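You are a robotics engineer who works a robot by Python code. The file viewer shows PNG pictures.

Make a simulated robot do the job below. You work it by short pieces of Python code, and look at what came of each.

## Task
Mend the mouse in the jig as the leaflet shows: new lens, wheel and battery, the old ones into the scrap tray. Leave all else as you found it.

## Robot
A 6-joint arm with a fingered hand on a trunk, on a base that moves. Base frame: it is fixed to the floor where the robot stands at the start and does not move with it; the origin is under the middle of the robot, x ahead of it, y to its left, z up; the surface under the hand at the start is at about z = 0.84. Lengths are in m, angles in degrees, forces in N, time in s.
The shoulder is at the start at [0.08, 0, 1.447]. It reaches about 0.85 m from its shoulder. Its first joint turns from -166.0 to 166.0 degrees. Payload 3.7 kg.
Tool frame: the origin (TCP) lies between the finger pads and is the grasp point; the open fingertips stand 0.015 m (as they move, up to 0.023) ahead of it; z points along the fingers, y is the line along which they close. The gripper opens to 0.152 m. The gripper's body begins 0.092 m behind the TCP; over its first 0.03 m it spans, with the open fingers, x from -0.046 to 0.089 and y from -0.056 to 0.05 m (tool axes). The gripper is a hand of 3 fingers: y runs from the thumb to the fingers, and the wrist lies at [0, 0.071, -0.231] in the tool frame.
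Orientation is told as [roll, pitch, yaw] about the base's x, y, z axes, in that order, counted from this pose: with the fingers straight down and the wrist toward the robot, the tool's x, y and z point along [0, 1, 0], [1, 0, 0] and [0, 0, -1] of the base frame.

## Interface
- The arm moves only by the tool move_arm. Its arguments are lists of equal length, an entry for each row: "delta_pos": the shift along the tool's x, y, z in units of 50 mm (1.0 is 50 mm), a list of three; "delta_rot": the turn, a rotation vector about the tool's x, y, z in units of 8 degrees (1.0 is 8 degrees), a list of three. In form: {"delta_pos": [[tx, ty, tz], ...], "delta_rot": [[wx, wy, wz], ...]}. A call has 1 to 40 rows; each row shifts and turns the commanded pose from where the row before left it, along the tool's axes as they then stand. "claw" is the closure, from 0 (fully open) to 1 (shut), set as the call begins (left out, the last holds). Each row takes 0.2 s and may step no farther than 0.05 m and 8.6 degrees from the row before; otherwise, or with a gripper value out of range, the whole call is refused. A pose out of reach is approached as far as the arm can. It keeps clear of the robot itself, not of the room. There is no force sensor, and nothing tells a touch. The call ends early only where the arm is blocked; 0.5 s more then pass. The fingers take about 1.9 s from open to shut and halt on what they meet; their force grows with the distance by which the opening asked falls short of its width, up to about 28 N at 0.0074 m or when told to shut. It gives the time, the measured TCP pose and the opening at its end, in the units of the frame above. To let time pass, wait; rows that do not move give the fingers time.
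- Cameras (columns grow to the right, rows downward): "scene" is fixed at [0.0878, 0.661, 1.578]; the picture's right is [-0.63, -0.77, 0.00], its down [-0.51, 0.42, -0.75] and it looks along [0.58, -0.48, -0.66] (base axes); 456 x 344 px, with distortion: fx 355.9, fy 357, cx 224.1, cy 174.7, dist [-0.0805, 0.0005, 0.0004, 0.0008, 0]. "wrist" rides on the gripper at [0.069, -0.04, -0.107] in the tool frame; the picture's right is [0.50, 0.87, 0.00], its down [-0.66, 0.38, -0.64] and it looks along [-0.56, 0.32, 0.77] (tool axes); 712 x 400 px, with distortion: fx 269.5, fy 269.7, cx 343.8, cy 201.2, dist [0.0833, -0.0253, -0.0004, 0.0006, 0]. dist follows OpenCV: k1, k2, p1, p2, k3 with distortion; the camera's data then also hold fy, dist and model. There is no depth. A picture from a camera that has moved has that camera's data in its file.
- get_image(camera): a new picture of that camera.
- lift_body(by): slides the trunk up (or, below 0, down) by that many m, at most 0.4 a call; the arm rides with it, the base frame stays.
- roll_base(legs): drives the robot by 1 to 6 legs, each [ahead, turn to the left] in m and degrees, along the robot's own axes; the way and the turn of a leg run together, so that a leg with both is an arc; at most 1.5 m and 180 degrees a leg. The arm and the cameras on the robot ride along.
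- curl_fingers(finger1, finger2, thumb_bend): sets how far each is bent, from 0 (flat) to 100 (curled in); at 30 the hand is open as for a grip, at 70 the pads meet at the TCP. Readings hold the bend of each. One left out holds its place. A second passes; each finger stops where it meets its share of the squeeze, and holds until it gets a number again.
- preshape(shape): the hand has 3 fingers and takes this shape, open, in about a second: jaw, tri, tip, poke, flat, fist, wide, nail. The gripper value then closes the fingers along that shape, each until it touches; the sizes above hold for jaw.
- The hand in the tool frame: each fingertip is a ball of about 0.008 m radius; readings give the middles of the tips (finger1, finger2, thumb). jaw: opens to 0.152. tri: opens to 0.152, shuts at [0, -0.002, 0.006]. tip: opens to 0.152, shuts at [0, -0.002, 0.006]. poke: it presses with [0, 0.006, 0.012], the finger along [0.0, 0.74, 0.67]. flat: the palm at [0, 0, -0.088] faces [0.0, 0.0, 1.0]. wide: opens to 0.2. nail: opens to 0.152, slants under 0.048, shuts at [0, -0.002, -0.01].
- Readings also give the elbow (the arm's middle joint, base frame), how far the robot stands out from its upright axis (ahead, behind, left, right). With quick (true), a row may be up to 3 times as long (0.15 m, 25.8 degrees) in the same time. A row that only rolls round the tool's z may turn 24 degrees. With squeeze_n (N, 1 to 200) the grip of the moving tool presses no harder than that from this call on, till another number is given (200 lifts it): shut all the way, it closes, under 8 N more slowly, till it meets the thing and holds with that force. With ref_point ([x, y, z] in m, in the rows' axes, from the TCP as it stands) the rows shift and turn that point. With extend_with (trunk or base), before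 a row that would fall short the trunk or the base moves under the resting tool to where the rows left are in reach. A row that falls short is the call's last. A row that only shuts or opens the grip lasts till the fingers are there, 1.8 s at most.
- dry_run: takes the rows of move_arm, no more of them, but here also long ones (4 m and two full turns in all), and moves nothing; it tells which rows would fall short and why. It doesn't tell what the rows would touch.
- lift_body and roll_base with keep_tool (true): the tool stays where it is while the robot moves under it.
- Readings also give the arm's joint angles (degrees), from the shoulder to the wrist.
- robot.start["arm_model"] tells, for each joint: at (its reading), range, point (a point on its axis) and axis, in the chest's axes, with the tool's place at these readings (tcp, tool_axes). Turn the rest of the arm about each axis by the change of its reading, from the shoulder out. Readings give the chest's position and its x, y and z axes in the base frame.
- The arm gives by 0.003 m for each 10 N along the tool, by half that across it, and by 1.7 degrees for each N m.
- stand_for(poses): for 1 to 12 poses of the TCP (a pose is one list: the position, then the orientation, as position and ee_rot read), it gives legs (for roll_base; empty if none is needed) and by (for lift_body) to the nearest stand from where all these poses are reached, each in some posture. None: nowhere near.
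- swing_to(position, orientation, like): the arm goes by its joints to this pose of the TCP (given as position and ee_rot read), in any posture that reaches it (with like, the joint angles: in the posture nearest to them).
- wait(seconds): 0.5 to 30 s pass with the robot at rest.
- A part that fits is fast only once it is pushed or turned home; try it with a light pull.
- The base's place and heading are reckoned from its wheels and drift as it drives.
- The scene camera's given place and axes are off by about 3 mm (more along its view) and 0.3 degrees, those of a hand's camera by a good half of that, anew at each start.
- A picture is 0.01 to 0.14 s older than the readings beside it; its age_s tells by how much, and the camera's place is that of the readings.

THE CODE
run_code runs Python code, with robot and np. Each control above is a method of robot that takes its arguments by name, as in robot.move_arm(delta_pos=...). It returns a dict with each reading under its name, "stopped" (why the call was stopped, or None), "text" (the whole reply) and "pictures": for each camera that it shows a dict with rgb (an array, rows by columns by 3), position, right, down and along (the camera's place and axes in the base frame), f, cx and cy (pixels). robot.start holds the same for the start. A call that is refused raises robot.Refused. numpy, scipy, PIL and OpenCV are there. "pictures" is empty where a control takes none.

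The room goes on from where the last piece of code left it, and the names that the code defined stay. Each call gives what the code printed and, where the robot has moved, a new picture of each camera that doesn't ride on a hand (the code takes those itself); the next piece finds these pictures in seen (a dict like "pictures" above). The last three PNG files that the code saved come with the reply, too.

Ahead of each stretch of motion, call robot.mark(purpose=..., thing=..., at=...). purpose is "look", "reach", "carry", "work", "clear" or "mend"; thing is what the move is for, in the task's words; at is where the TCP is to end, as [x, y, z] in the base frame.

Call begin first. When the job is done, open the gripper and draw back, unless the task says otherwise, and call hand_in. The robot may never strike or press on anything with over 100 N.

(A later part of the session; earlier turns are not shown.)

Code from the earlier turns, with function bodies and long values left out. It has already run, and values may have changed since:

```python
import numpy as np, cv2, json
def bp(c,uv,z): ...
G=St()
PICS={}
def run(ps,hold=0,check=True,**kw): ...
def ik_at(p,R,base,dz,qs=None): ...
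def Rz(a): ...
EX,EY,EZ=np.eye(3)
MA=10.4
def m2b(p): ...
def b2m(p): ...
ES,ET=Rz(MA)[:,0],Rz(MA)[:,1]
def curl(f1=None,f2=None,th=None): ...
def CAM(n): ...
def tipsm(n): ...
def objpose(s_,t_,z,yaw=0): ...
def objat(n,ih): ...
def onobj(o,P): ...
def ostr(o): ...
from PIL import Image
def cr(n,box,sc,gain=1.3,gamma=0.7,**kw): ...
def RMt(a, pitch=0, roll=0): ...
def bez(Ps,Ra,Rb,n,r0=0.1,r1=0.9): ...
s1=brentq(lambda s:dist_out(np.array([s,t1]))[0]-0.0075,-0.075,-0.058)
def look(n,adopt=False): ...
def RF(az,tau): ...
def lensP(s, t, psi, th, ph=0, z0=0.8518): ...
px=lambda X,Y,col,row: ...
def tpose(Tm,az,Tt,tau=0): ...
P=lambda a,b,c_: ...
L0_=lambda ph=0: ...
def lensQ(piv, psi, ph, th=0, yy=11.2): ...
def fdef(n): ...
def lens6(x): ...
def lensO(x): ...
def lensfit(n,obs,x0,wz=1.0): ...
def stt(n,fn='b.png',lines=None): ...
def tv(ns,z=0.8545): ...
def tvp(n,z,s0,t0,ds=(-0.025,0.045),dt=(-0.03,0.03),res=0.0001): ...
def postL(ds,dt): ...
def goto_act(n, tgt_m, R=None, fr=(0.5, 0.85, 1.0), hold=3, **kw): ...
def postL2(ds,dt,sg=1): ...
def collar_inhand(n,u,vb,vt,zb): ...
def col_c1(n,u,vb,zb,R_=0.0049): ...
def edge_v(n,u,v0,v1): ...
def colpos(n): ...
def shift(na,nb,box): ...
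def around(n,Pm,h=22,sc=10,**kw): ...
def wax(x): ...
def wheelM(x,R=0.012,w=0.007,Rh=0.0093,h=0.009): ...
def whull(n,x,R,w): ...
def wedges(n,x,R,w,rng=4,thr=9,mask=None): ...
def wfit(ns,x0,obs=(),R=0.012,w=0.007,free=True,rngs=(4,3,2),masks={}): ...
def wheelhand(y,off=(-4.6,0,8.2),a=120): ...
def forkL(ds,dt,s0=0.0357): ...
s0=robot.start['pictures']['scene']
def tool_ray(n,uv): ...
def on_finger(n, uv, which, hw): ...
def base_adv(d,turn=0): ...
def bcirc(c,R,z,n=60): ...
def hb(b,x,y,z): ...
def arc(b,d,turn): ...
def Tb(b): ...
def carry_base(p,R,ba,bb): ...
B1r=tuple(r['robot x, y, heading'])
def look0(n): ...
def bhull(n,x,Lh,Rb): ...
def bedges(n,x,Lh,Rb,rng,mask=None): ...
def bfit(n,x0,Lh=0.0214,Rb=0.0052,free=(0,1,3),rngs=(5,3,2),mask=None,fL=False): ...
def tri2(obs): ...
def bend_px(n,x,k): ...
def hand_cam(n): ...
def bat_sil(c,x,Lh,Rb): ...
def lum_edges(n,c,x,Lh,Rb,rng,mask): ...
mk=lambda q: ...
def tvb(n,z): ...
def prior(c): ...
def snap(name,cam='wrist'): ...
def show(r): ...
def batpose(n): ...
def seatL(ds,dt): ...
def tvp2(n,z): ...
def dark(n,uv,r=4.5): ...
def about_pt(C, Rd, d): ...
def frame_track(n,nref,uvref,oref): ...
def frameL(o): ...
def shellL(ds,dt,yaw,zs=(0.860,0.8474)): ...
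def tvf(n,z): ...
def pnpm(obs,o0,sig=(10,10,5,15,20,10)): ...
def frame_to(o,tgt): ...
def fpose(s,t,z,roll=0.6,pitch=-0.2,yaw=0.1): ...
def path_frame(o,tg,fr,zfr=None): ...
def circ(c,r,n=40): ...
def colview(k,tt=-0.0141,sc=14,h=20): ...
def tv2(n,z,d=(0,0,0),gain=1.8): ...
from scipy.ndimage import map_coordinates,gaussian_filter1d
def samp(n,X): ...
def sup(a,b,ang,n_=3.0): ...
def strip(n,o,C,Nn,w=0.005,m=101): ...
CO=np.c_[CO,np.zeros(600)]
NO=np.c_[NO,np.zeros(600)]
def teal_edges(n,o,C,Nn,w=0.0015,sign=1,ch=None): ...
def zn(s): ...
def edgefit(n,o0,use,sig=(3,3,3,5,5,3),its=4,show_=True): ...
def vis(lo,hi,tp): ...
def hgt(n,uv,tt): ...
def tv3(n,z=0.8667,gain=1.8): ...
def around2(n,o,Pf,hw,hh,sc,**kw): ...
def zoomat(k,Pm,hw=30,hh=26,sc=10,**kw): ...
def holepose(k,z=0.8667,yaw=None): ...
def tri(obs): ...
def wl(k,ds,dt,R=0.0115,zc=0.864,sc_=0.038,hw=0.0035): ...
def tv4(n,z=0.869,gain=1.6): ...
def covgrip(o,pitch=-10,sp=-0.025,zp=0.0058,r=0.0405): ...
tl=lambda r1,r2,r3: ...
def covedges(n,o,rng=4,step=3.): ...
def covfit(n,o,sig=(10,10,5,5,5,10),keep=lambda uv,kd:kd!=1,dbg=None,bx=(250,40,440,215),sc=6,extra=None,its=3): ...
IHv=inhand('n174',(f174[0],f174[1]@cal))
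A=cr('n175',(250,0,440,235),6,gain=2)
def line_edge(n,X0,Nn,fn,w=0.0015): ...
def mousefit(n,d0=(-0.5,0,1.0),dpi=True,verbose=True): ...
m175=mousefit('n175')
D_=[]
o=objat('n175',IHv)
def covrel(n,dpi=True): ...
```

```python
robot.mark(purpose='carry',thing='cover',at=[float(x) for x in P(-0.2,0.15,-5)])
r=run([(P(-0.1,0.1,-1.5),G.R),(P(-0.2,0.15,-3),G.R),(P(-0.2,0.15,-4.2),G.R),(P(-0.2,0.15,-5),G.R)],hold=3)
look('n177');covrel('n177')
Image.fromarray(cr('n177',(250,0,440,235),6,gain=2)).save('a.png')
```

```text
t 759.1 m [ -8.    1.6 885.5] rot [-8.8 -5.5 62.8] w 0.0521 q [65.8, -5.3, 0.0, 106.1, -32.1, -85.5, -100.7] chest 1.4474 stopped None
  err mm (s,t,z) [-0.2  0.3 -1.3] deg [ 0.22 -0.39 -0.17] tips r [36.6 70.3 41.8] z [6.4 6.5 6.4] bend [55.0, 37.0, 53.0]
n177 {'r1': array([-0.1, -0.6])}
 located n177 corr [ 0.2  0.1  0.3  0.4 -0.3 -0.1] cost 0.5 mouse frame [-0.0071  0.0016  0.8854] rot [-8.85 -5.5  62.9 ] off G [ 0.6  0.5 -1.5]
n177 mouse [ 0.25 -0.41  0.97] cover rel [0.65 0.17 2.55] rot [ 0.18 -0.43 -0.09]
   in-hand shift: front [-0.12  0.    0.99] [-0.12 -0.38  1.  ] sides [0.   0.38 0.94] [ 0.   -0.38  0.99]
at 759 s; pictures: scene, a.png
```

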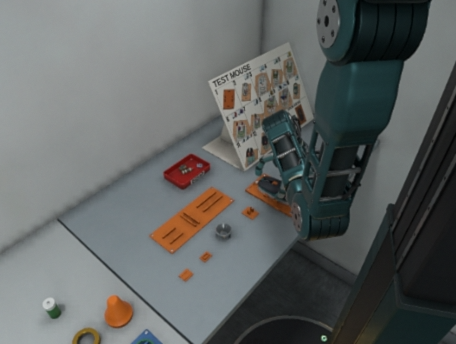

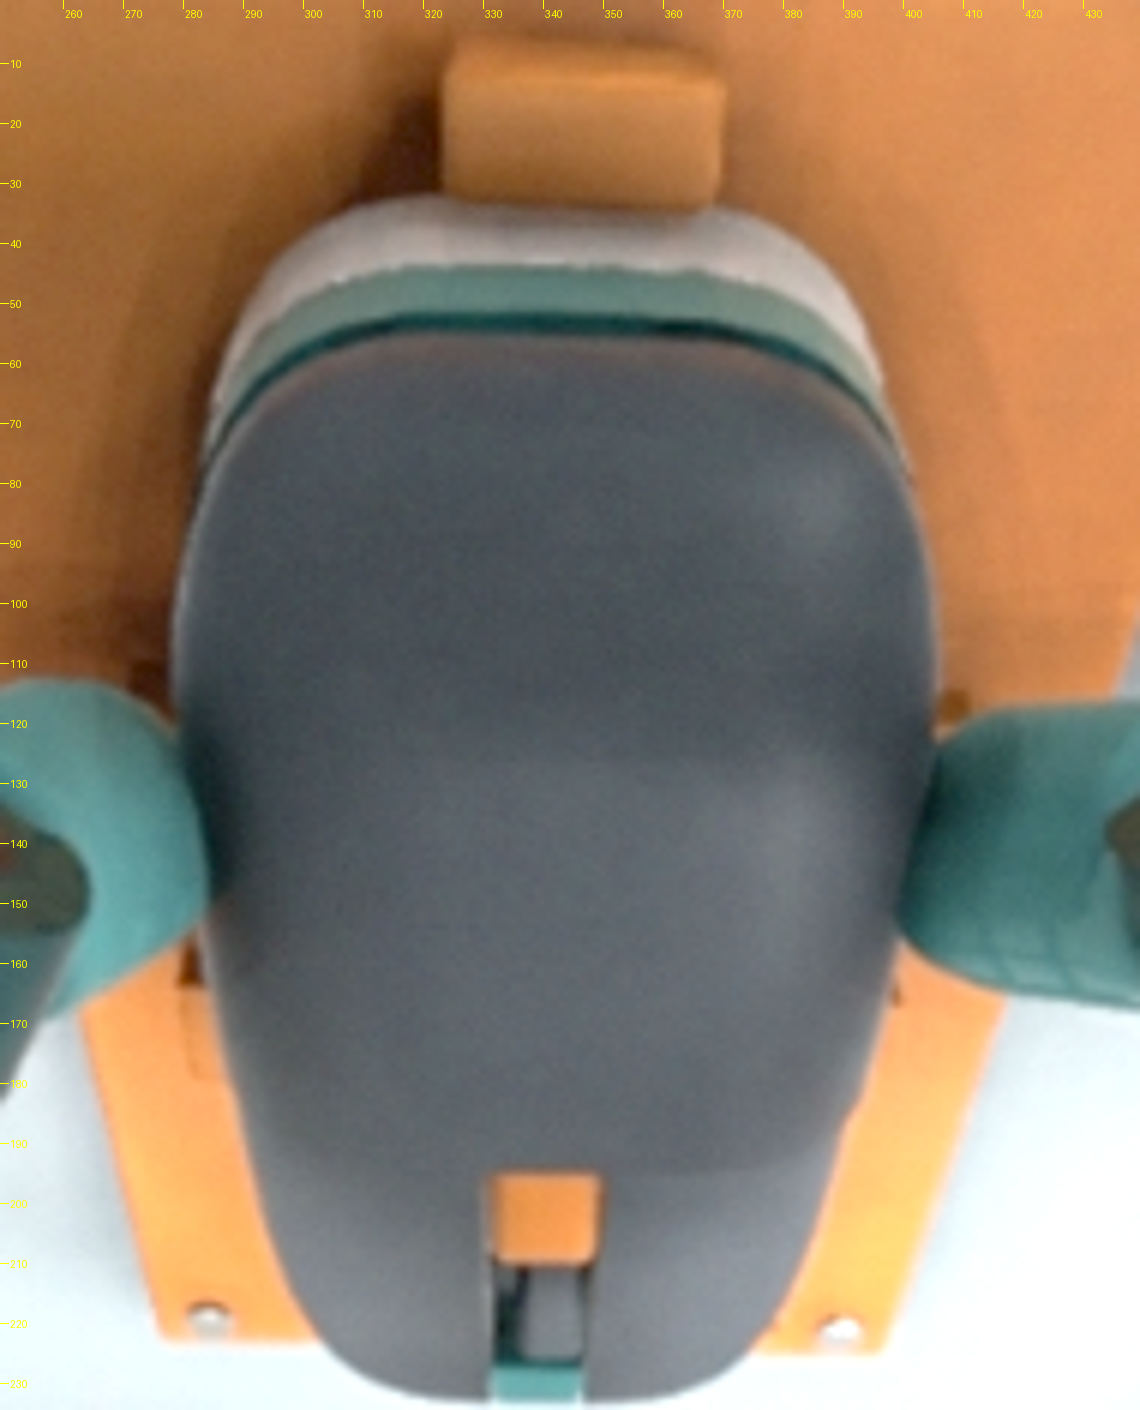

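```python
r=run([(P(-0.1,0,-1.2),G.R),(P(-0.2,0,-2.2),G.R),(P(-0.2,0,-3),G.R)],hold=3)
look('n178');covrel('n178');print(tipsm('n178')*1e3)
Image.fromarray(cr('n178',(250,0,440,245),6,gain=2)).save('a.png')
```

```text
t 760.8 m [ -7.4   1.8 882.9] rot [-8.8 -5.3 62.8] w 0.0544 q [65.8, -5.4, 0.0, 105.7, -32.3, -85.0, -100.3] chest 1.4474 stopped None
  err mm (s,t,z) [ 0.6  0.6 -0.9] deg [ 0.04 -0.3  -0.17] tips r [37.9 70.3 42.2] z [5.8 6.5 7.5] bend [55.0, 37.0, 53.0]
n178 {}
 located n178 corr [0. 0. 0. 0. 0. 0.] cost 0.0 mouse frame [-0.0079  0.0016  0.8833] rot [-8.8  -5.37 62.86] off G [ 0.1  0.3 -0.5]
n178 mouse [ 0.06 -0.5   0.92] cover rel [0.08 0.18 0.51] rot [ 0.1  -0.33 -0.07]
   in-hand shift: front [-0.25  4.25  0.97] [-0.38 -1.5   0.98] sides [-0.75  0.75  0.94] [0.   0.5  0.99]
[[-26.6941  33.7425 874.4408]
 [ 62.3927   4.0908 889.4941]
 [-25.6011 -35.7511 872.0205]]
at 761 s; pictures: scene, a.png
```

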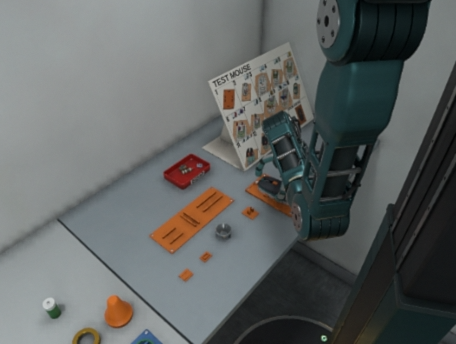

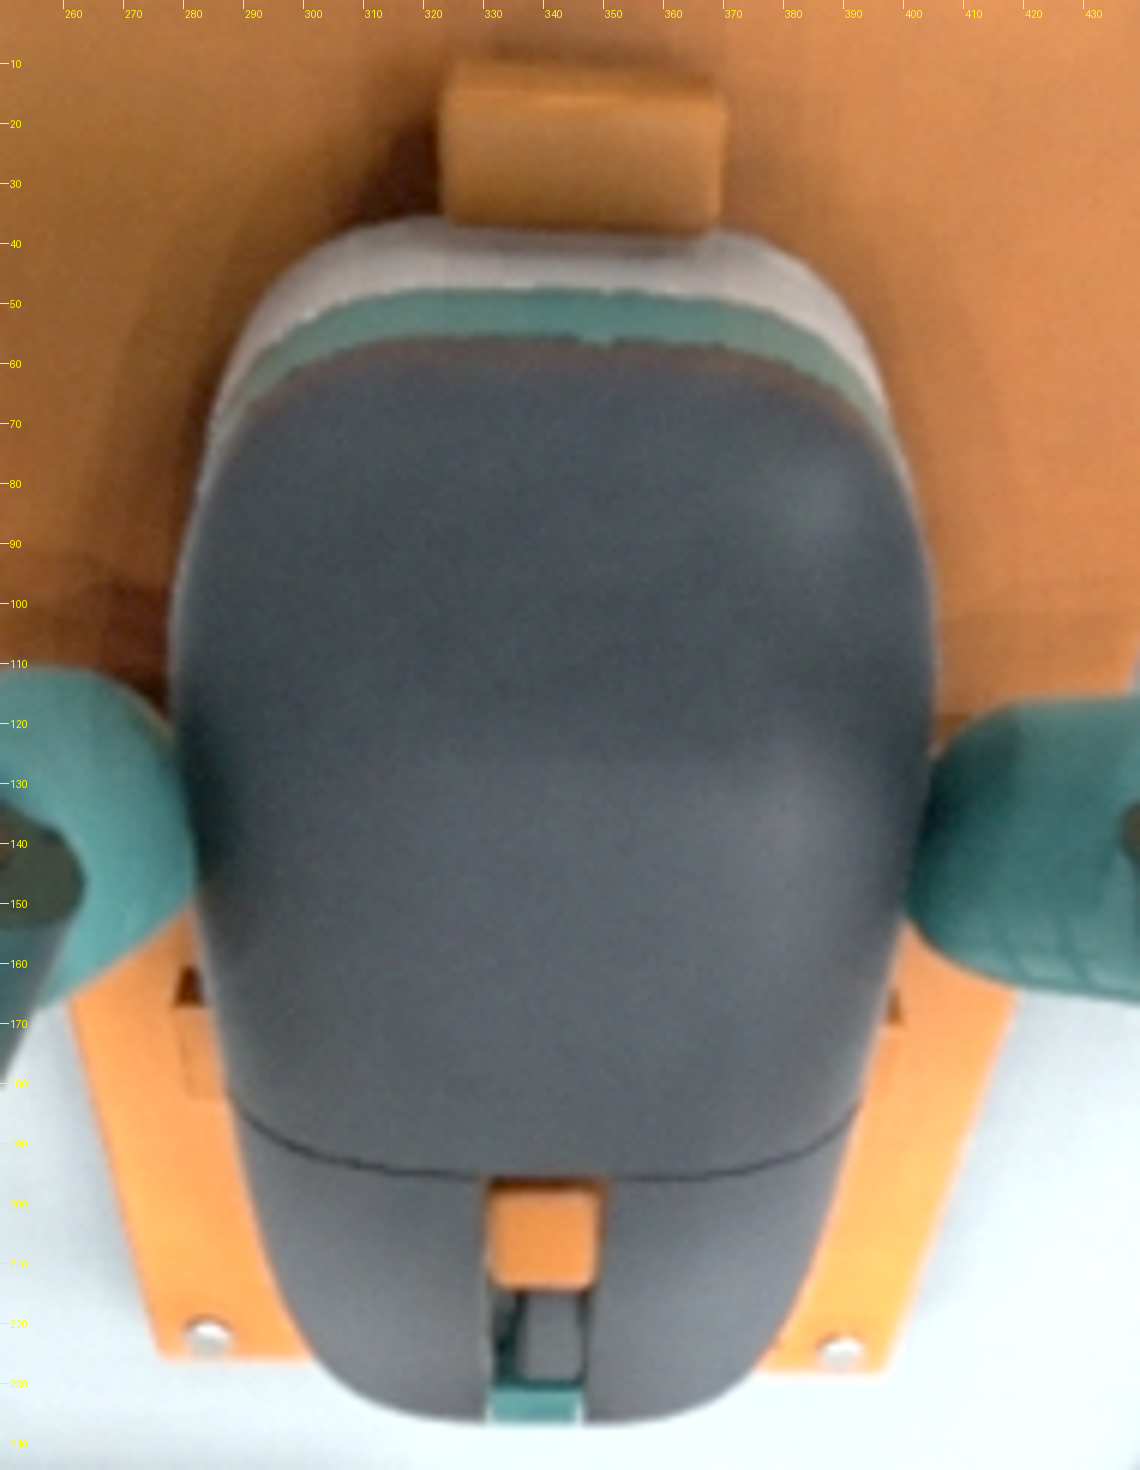

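```python
robot.mark(purpose='work',thing='cover',at=[float(x) for x in P(13,-37,15)])
r=curl(50.5,37,50.5)
look('n179');T1=tipsm('n179')[0]*1e3;print(T1)
d=np.array([-15,2.1,896.0])-T1;print(d)
ps=[(0,0,8),(0,-1,19),(d[0]*0.25,d[1]*0.25,d[2]+5),(d[0]*0.65,d[1]*0.65,d[2]+7),(d[0]*0.95,d[1]*0.95,d[2]+4.5),tuple(d)]
r=run([(P(*q),G.R) for q in ps],hold=2)
look('n180');T1=tipsm('n180')[0]*1e3;print(T1)
Image.fromarray(cr('n180',(290,10,520,245),5,gain=1.8)).save('a.png')
```

```text
t 761.7 m [ -7.    2.5 882.6] rot [-8.8 -5.4 62.8] w 0.0663 q [65.9, -5.4, 0.0, 105.5, -32.1, -84.9, -100.3] chest 1.4474 stopped None
  err mm (s,t,z) [ 1.   1.2 -1.2] deg [ 0.13 -0.34 -0.17] tips r [46.1 70.3 46.9] z [6.1 6.5 6.5] bend [50.0, 37.0, 49.0]
[(50.0, np.float64(0.0461), 0.0061), (37.0, np.float64(0.0703), 0.0065), (49.0, np.float64(0.0469), 0.0065)]
n179 {}
 located n179 corr [0. 0. 0. 0. 0. 0.] cost 0.0 mouse frame [-0.0074  0.002   0.8822] rot [-8.81 -5.47 62.88] off G [ 0.5  0.9 -1.6]
[-30.9606  40.919  872.2937]
[ 15.9606 -38.819   23.7063]
t 763.4 m [  7.3 -36.1 907.2] rot [-8.8 -5.4 62.8] w 0.0658 q [69.7, 1.1, 0.0, 103.8, -30.9, -87.0, -106.0] chest 1.4474 stopped None
  err mm (s,t,z) [-0.6  1.4 -0.3] deg [ 0.13 -0.34 -0.17] tips r [46.1 70.3 46.9] z [6.1 6.5 6.5] bend [50.0, 37.0, 50.0]
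n180 {'jFL': array([-0.7, -0.3])}
 located n180 corr [-0.1  0.4  0.2  0.4 -0.1  0.2] cost 0.9 mouse frame [ 0.0075 -0.0364  0.9065] rot [-8.84 -5.46 62.89] off G [-0.6  1.1 -1. ]
[-16.034    2.5122 896.5727]
at 763 s; pictures: scene, a.png
```

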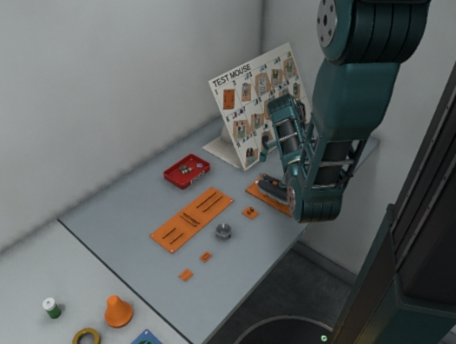

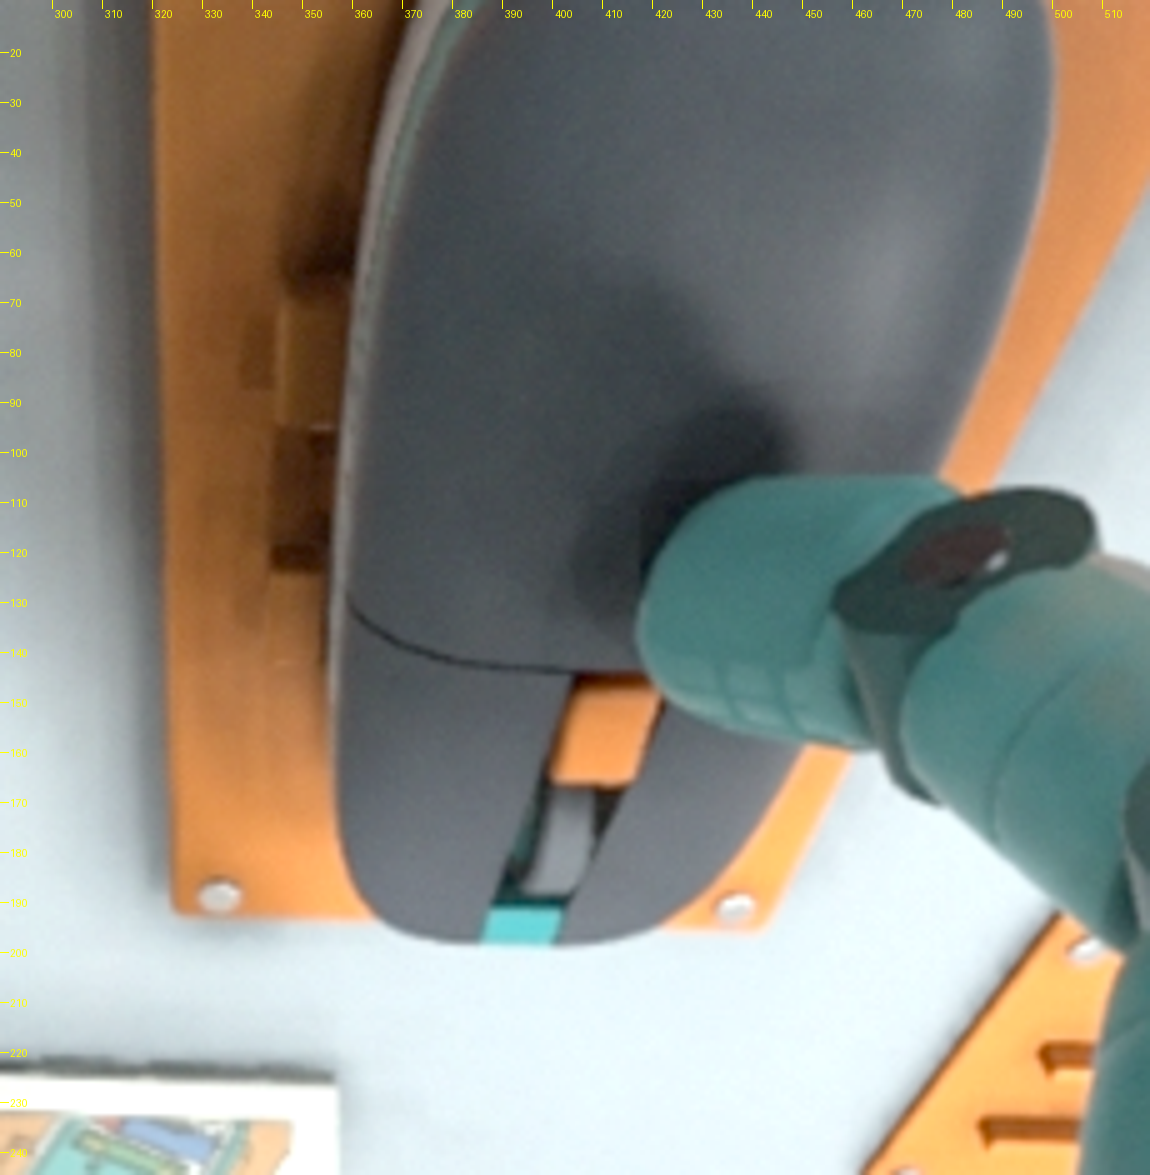

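```python
r=run([(P(1,-0.3,-2.5),G.R),(P(1.3,-0.4,-4.5),G.R),(P(1.3,-0.4,-6.3),G.R),(P(1.3,-0.4,-8),G.R),(P(1.3,-0.4,-9.3),G.R)],hold=3)
look('n181');print(tipsm('n181')*1e3)
Image.fromarray(cr('n181',(290,10,520,245),5,gain=1.8)).save('a.png')
```

```text
t 765.1 m [  9.2 -37.4 903. ] rot [-8.1 -5.9 62.7] w 0.0653 q [69.8, 1.9, 0.0, 102.0, -30.7, -86.8, -106.0] chest 1.447 stopped None
  err mm (s,t,z) [-0.1  0.6  4.8] deg [ 0.89  0.05 -0.21] tips r [46.7 70.3 46.9] z [4.2 6.5 6.5] bend [50.0, 37.0, 50.0]
n181 {'jFL': array([-0.6,  0.3])}
 located n181 corr [-0.3  0.3 -0.1  0.1  0.2  0.4] cost 0.6 mouse frame [ 0.008  -0.0369  0.9025] rot [-8.11 -5.92 62.8 ] off G [-1.4  0.8  4.2]
[[-16.1395   2.6158 895.0392]
 [ 78.2712 -34.4422 908.208 ]
 [-12.1374 -78.2373 891.2427]]
at 765 s; pictures: scene, a.png
```

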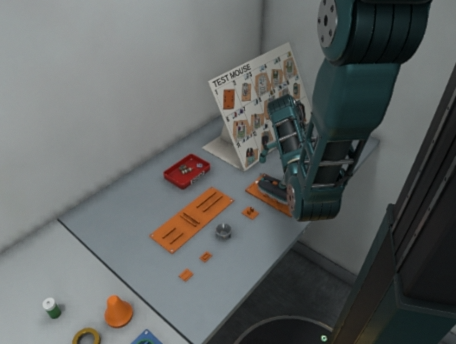

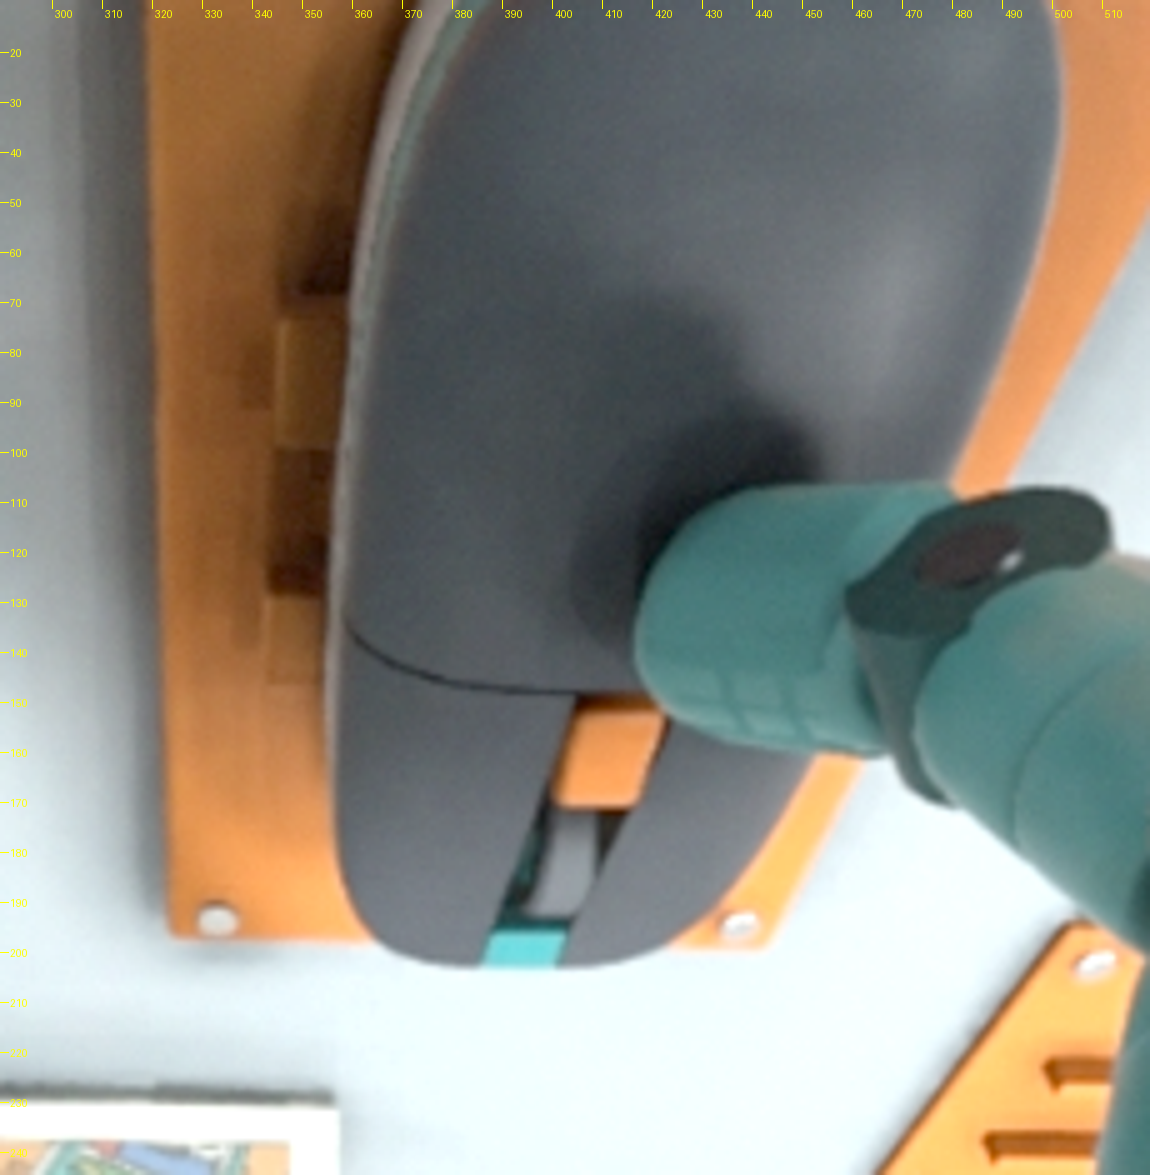

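```python
back=-(d+np.array([1.3,-0.4,-9.3]))+[3,-0.5,0]
print(back)
robot.mark(purpose='work',thing='cover',at=[float(x) for x in P(*back)])
ps=[(0,0,7),(back[0]*0.1,back[1]*0.1,13),(back[0]*0.45,back[1]*0.45,16),(back[0]*0.85,back[1]*0.85,14),(back[0],back[1],5),(back[0],back[1],-6),tuple(back+[0,0,2]),tuple(back)]
r=run([(P(*q),G.R) for q in ps],hold=2)
r=curl(55,37,53.5)
look('n182');print(tipsm('n182')*1e3)
r=run([(P(0,0,1.2),G.R),(P(0,0,2.4),G.R),(P(0,0,3.5),G.R)],hold=3)
look('n183');print(tipsm('n183')*1e3)
A=np.hstack([cr(k,(255,0,435,245),5,gain=2) for k in ['n182','n183']])
Image.fromarray(A).save('a.png')
```

```text
[-14.2606  38.719  -14.4063]
t 767.2 m [ -5.8   1.1 881.9] rot [-8.8 -5.4 62.8] w 0.0654 q [65.8, -5.0, 0.0, 105.3, -32.2, -85.1, -100.3] chest 1.4471 stopped None
  err mm (s,t,z) [-0.8  0.4 -1.9] deg [ 0.13 -0.34 -0.17] tips r [46.5 70.3 46.9] z [6.  6.5 6.5] bend [50.0, 37.0, 50.0]
t 768.4 m [ -6.3   1.3 882.1] rot [-8.6 -5.4 63. ] w 0.0528 q [65.8, -5.0, 0.0, 105.3, -32.1, -85.1, -100.4] chest 1.4471 stopped None
  err mm (s,t,z) [-1.3  0.5 -1.7] deg [ 0.22 -0.16  0.04] tips r [37.8 70.3 41. ] z [6.8 6.5 5.8] bend [55.0, 37.0, 53.0]
[(55.0, np.float64(0.0378), 0.0068), (37.0, np.float64(0.0703), 0.0065), (53.0, np.float64(0.041), 0.0058)]
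n182 {}
 located n182 corr [0. 0. 0. 0. 0. 0.] cost 0.0 mouse frame [-0.0069  0.0004  0.8823] rot [-8.64 -5.42 62.96] off G [-1.8 -0.7 -1.6]
[[-26.3375  32.036  872.3767]
 [ 63.3768   3.0519 888.3128]
 [-24.1506 -35.9943 872.7573]]
t 769.7 m [ -5.8   1.4 886.1] rot [-8.8 -5.5 62.9] w 0.0524 q [65.8, -5.1, 0.0, 106.0, -32.1, -85.6, -100.6] chest 1.4471 stopped None
  err mm (s,t,z) [-0.8  0.6 -1.2] deg [ 0.22 -0.39 -0.07] tips r [36.3 70.3 41. ] z [5.4 6.5 5.8] bend [55.0, 37.0, 53.0]
n183 {}
 located n183 corr [0. 0. 0. 0. 0. 0.] cost 0.0 mouse frame [-0.0061  0.0017  0.8853] rot [-8.81 -5.49 62.93] off G [-1.2  0.7 -2.1]
[[-24.425   32.415  876.9136]
 [ 64.1573   4.2924 891.5367]
 [-23.3555 -34.6792 875.7143]]
at 770 s; pictures: scene, a.png
```

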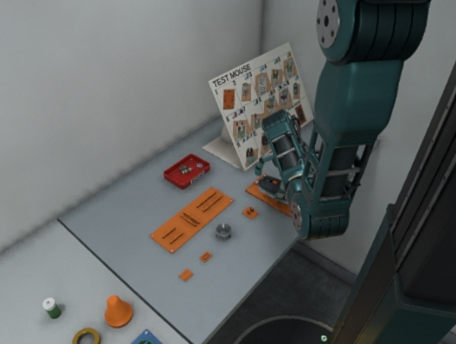

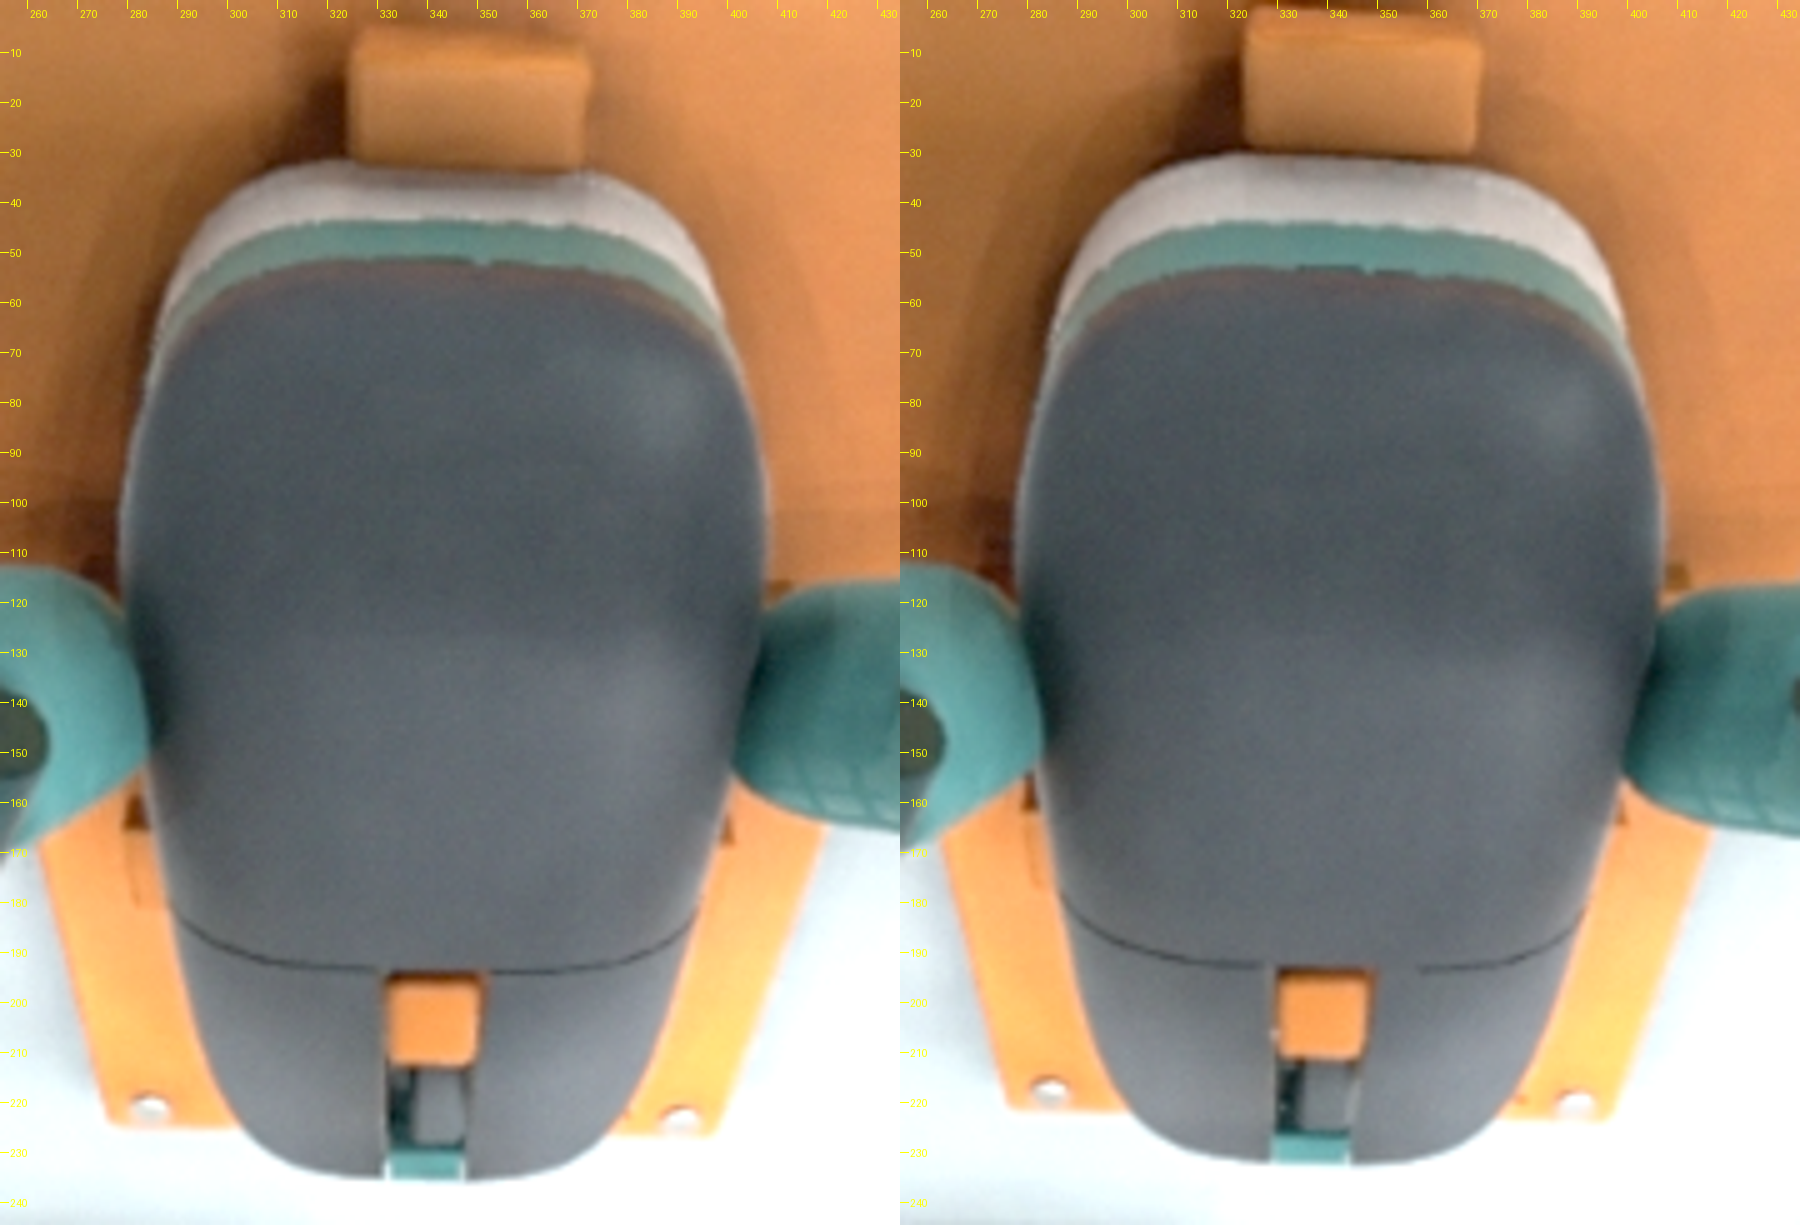

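```python
robot.mark(purpose='clear',thing='mouse',at=[float(x) for x in P(0,0,-3.7)])
r=run([(P(0,0,-1.5),G.R),(P(0,0,-2.8),G.R),(P(0,0,-3.7),G.R)],hold=2)
r=curl(45,37,45)
look('n184');print(tipsm('n184')*1e3)
m=mousefit('n184',(0.2,-0.5,0.5))
A=np.hstack([cr(k,(255,0,435,245),5,gain=2) for k in ['D3','n184']])
Image.fromarray(A).save('a.png')
```

```text
t 770.8 m [ -4.8   1.2 882.8] rot [-8.7 -5.3 62.9] w 0.0524 q [65.8, -5.0, 0.0, 105.2, -32.2, -85.1, -100.3] chest 1.4462 stopped None
  err mm (s,t,z) [ 0.2  0.5 -0.8] deg [ 0.08 -0.21 -0.07] tips r [36.3 70.3 41. ] z [5.4 6.5 5.8] bend [55.0, 37.0, 53.0]
t 771.8 m [ -5.5   0.8 882.3] rot [-8.8 -5.4 62.8] w 0.0814 q [65.8, -5.0, 0.0, 105.1, -32.2, -84.9, -100.2] chest 1.4468 stopped None
  err mm (s,t,z) [-0.5 -0.  -1.3] deg [ 0.13 -0.34 -0.17] tips r [55.4 70.3 56.2] z [7.  6.5 6.9] bend [45.0, 37.0, 44.0]
[(45.0, np.float64(0.0554), 0.007), (37.0, np.float64(0.0703), 0.0065), (44.0, np.float64(0.0562), 0.0069)]
n184 {}
 located n184 corr [0. 0. 0. 0. 0. 0.] cost 0.0 mouse frame [-0.0058  0.0004  0.8821] rot [-8.85 -5.42 62.85] off G [-0.7 -0.5 -1.6]
[[-33.4392  47.4701 870.5544]
 [ 64.4062   2.8476 888.3409]
 [-30.0441 -49.3778 870.0212]]
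n184 mouse [-0.33 -1.22 -0.28] seam res [-0.88 -0.    0.16 -0.02  0.12  0.07  0.13 -0.14] nose [-0.17 -0.24 -0.45 -0.37] dpi [-0.54 -0.41 -0.16 -0.1 ]
at 772 s; pictures: scene, a.png
```

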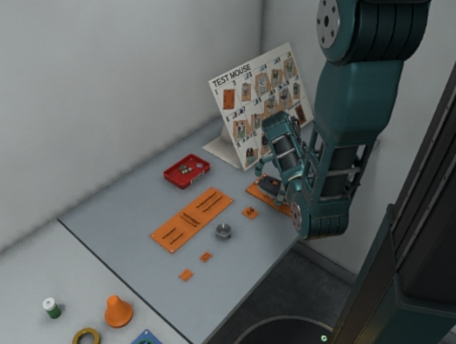

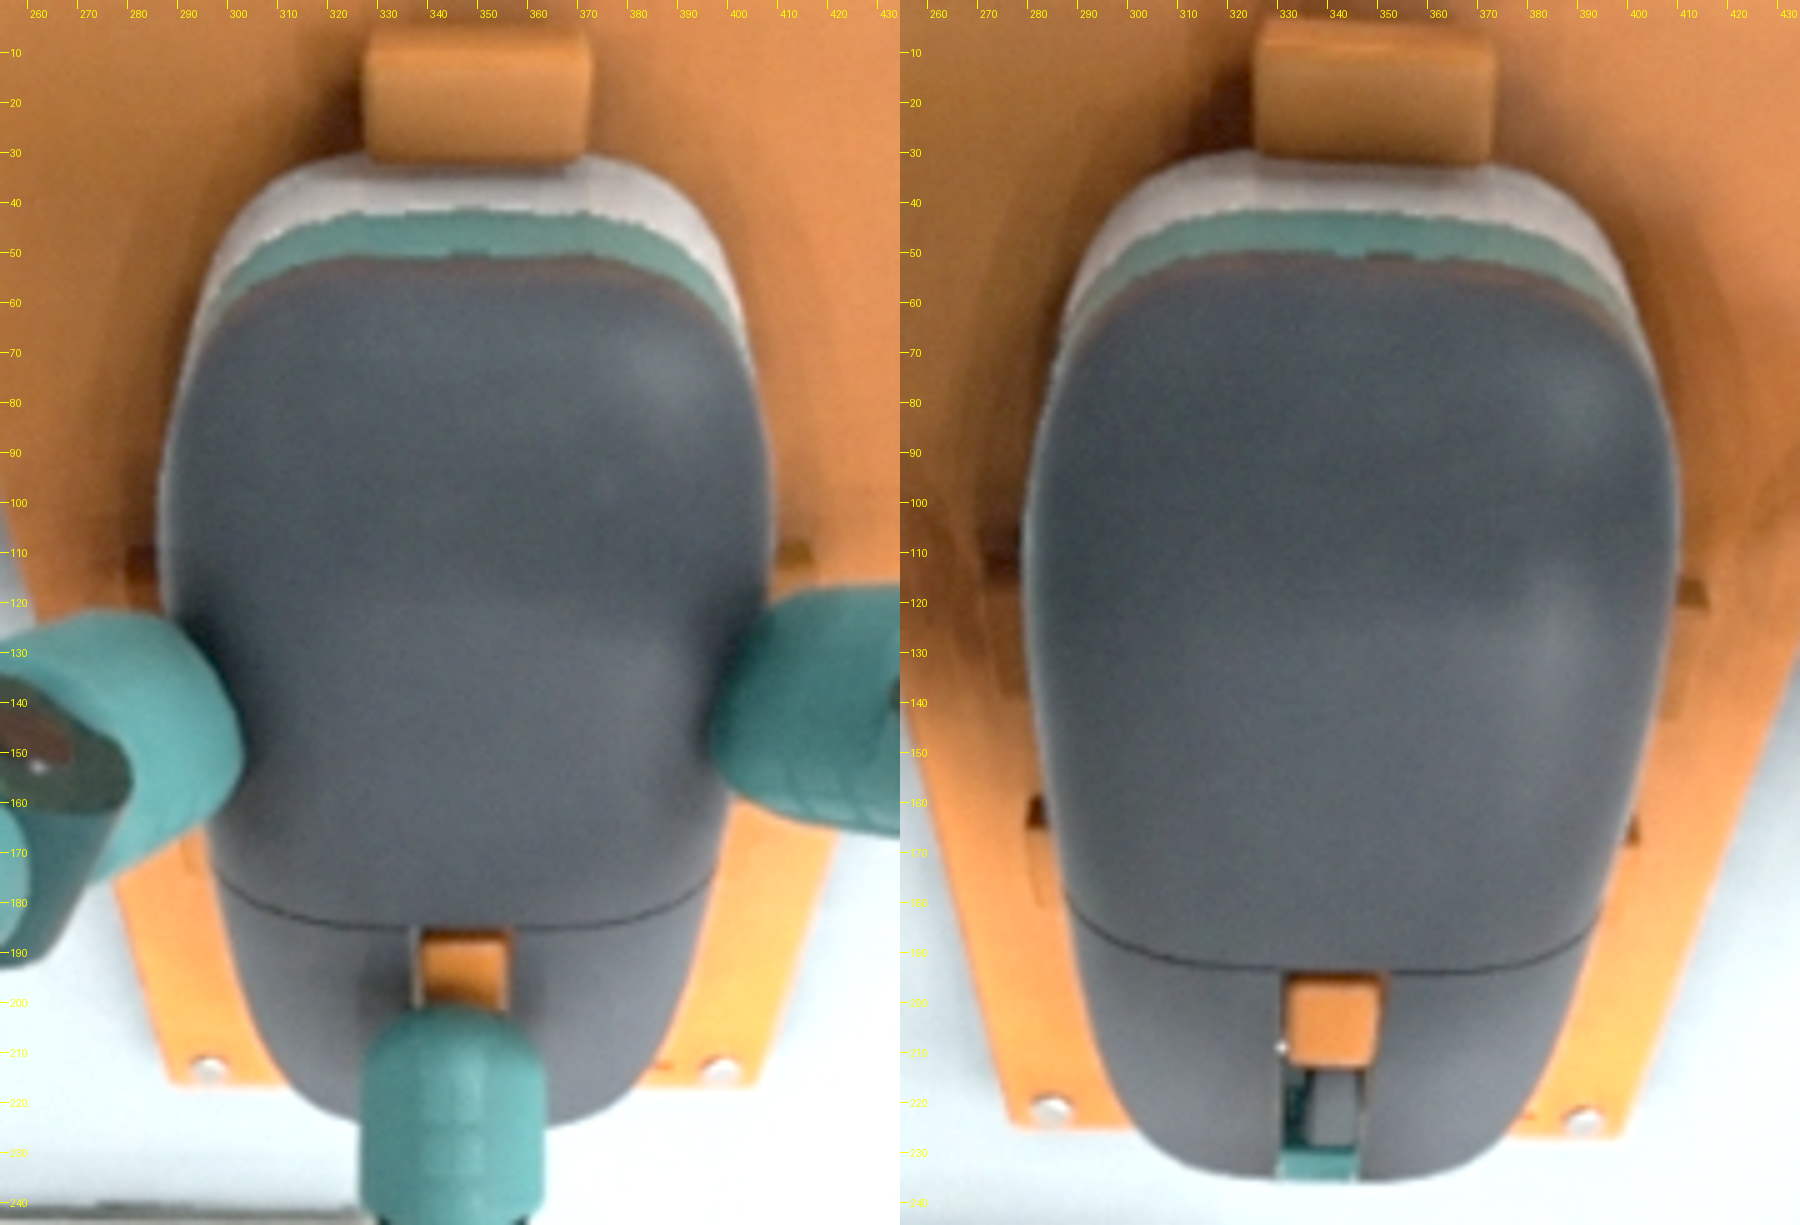

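```python
pe=P(-10,40,170)
robot.mark(purpose='clear',thing='mouse',at=[float(x) for x in pe])
r=run(bez([G.p,G.p+EZ*0.05,pe-EZ*0.04,pe],G.R,G.R,7),hold=2,claw=0)
look('n185')
Image.fromarray(PICS['n185']['rgb']).resize((1424,800),Image.BICUBIC).save('a.png')
s0=robot.start['pictures']['scene']['rgb'];s1=robot.get_image(camera='scene')['pictures']['scene']['rgb']
Image.fromarray(np.vstack([s0,s1])).resize((1368,2064),Image.BICUBIC).save('b.png')
```

```text
Traceback (most recent call last):
  File "code576", line 3, in <module>
    r=run(bez([G.p,G.p+EZ*0.05,pe-EZ*0.04,pe],G.R,G.R,7),hold=2,claw=0)
  File "code12", line 11, in run
    if 'every row is in reach' not in d['text']: raise RuntimeError(d['text'])
                                                 ^^^^^^^^^^^^^^^^^^^^^^^^^^^^^
RuntimeError: would fall short: row 7 (row 7: joint 5 at its end (1 is at the shoulder); short by 0.022 m and 0.0 degrees; no clear posture reaches the last pose from here; it does with the base 0.1 m ahead and 0.0 to the left; it does with the tool turned by [7.0, -13.0, 1.0] degrees about the base axes; with extend_with the robot looks for a place from which the rows are in reach)
fingertips at the last pose, as now bent (base frame): [[0.51, 0.146, 1.04], [0.615, 0.12, 1.059], [0.531, 0.051, 1.041]]
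at 772 s; pictures: scene
```

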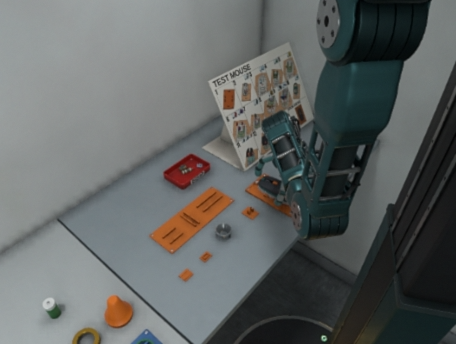

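```python
pe=P(20,70,150);Re=RMt(70,0,0)
print(ik_at(pe,Re,B1r,0))
robot.mark(purpose='clear',thing='mouse',at=[float(x) for x in pe])
r=run(bez([G.p,G.p+EZ*0.06,pe-EZ*0.04-ET*0.025,pe],G.R,Re,7,0.15,0.9),hold=2,claw=0)
look('n185')
Image.fromarray(PICS['n185']['rgb']).resize((1424,800),Image.BICUBIC).save('a.png')
s0=robot.start['pictures']['scene']['rgb'];s1=robot.get_image(camera='scene')['pictures']['scene']['rgb']
Image.fromarray(np.vstack([s0,s1])).resize((1368,2064),Image.BICUBIC).save('b.png')
```

```text
(array([  46.7669,    0.8378,    0.    ,  130.006 ,  -46.2603, -115.    , -118.9392]), np.float64(21.276833148857406))
Traceback (most recent call last):
  File "code577", line 4, in <module>
    r=run(bez([G.p,G.p+EZ*0.06,pe-EZ*0.04-ET*0.025,pe],G.R,Re,7,0.15,0.9),hold=2,claw=0)
  File "code12", line 11, in run
    if 'every row is in reach' not in d['text']: raise RuntimeError(d['text'])
                                                 ^^^^^^^^^^^^^^^^^^^^^^^^^^^^^
RuntimeError: would fall short: row 6, 7 (row 6: joint 5 at its end (1 is at the shoulder); short by 0.007 m and 1.0 degrees; no clear posture reaches the last pose from here; it does with the base 0.1 m ahead and 0.0 to the left; it does with the tool turned by [-3.0, -15.0, 0.0] degrees about the base axes; with extend_with the robot looks for a place from which the rows are in reach)
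fingertips at the last pose, as now bent (base frame): [[0.528, 0.175, 1.025], [0.637, 0.163, 1.027], [0.561, 0.084, 1.026]]
at 772 s; pictures: scene
```

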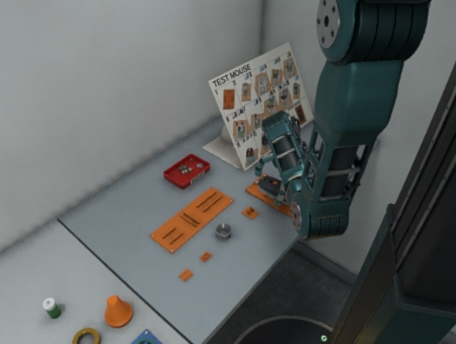

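```python
pe=P(15,60,140)
for a_,pt_ in ((63,-10),(75,-15),(90,-10),(90,-15),(100,-10)):
    q,e=ik_at(pe,RMt(a_,pt_,0),B1r,0);print(a_,pt_,q.round(0),round(float(e),3))
Re=RMt(90,-12,0)
robot.mark(purpose='clear',thing='mouse',at=[float(x) for x in pe])
r=run(bez([G.p,G.p+EZ*0.07,pe-EZ*0.03-ET*0.025,pe],G.R,Re,7,0.25,0.95),hold=2,claw=0)
look('n185')
Image.fromarray(PICS['n185']['rgb']).resize((1424,800),Image.BICUBIC).save('a.png')
s0=robot.start['pictures']['scene']['rgb'];s1=robot.get_image(camera='scene')['pictures']['scene']['rgb']
Image.fromarray(np.vstack([s0,s1])).resize((1368,2064),Image.BICUBIC).save('b.png')
```

```text
63 -10 [  52.   -2.    0.  133.  -40. -115. -109.] 6.537
75 -15 [  55.   -6.    0.  138.  -33. -106. -115.] 0.0
90 -10 [  54.   -6.    0.  138.  -31. -101. -128.] 0.0
90 -15 [  56.  -10.    0.  140.  -27.  -95. -126.] 0.0
100 -10 [  56.   -8.    0.  139.  -26.  -95. -137.] 0.0
t 773.8 m [  10.2   61.  1020.3] rot [-12.4  -0.1  89.9] w 0.151 q [55.0, -8.3, 0.0, 138.5, -29.3, -98.0, -126.7] chest 1.4468 stopped None
  err mm (s,t,z) [ 0.2  0.3 -3.3] deg [ 0.1  -0.4  -0.06] tips r [84.8 83.7 84.6] z [6.6 5.9 5.3] bend [30.0, 30.0, 31.0]
n185 {'jFR': array([0.3, 0.1]), 'jFL': array([ 0.1, -0. ]), 'r1': array([0. , 0.2])}
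 located n185 corr [-0.  -0.1  0.  -0.3 -0.   0.1] cost 0.3 mouse frame [0.0098 0.061  1.02  ] rot [-12.41  -0.12  89.97] off G [-0.2  0.2 -3.7]
at 774 s; pictures: scene, a.png
```

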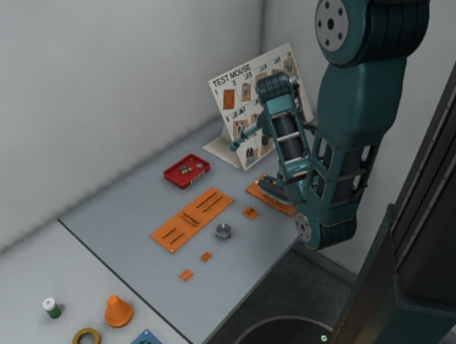

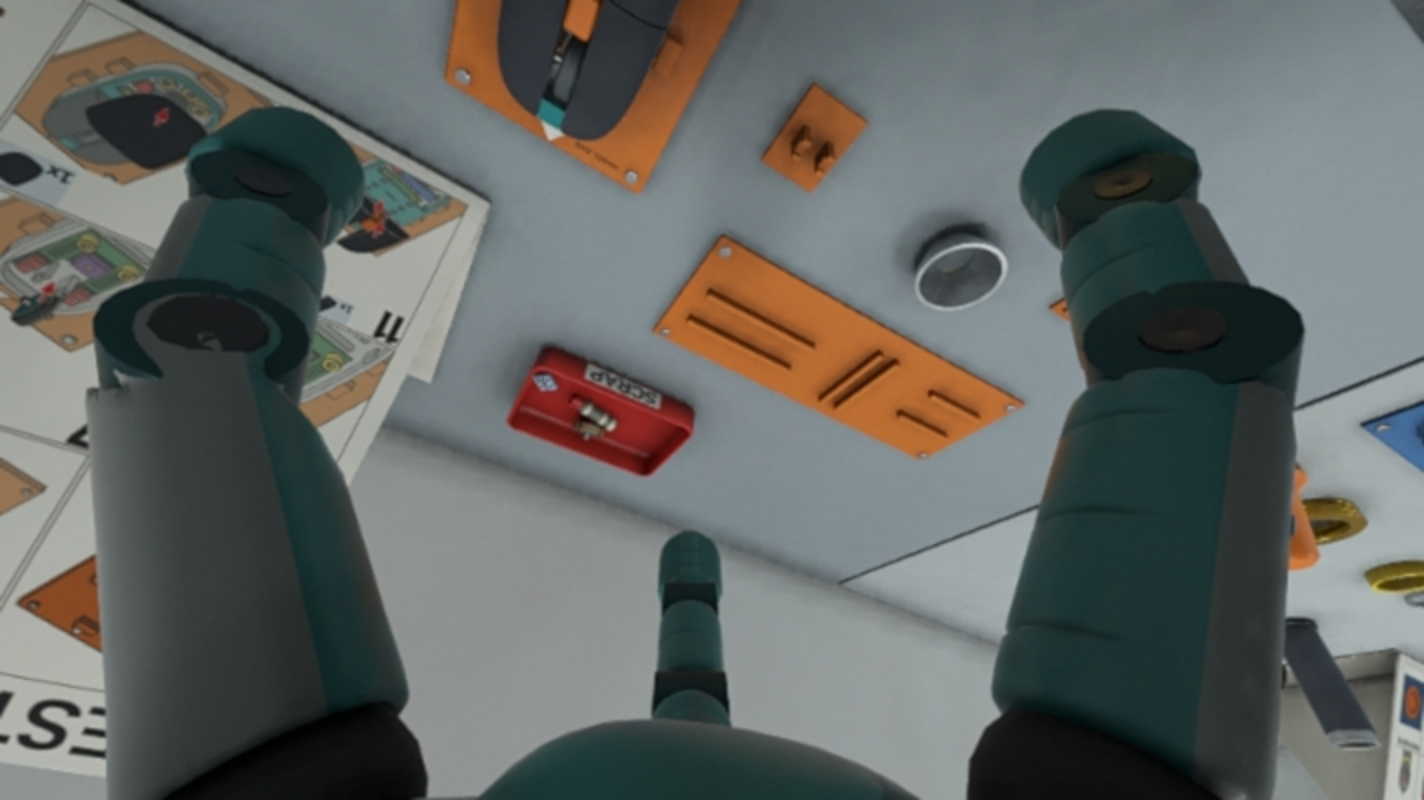

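```python
A=cr('n185',(245,160,355,245),12,gain=1.5)
B=np.vstack([s0[30:300,130:380],s1[30:300,130:380]])
C2=np.hstack([np.array(Image.fromarray(x).resize((912,688),Image.BICUBIC)) for x in (s0,s1)])
Image.fromarray(A).save('a.png')
Image.fromarray(C2).save('b.png')
for nm,u in dict(lens=(272.5,191),battery=(298,206),wheel=(294,214)).items(): print(nm,(b2m(bp(CAM('n185'),[u],0.847)[0])*1e3).round(0))
```

```text
lens [263.  54. 847.]
battery [274. 101. 847.]
wheel [299. 104. 847.]
at 774 s; pictures: a.png, b.png
```

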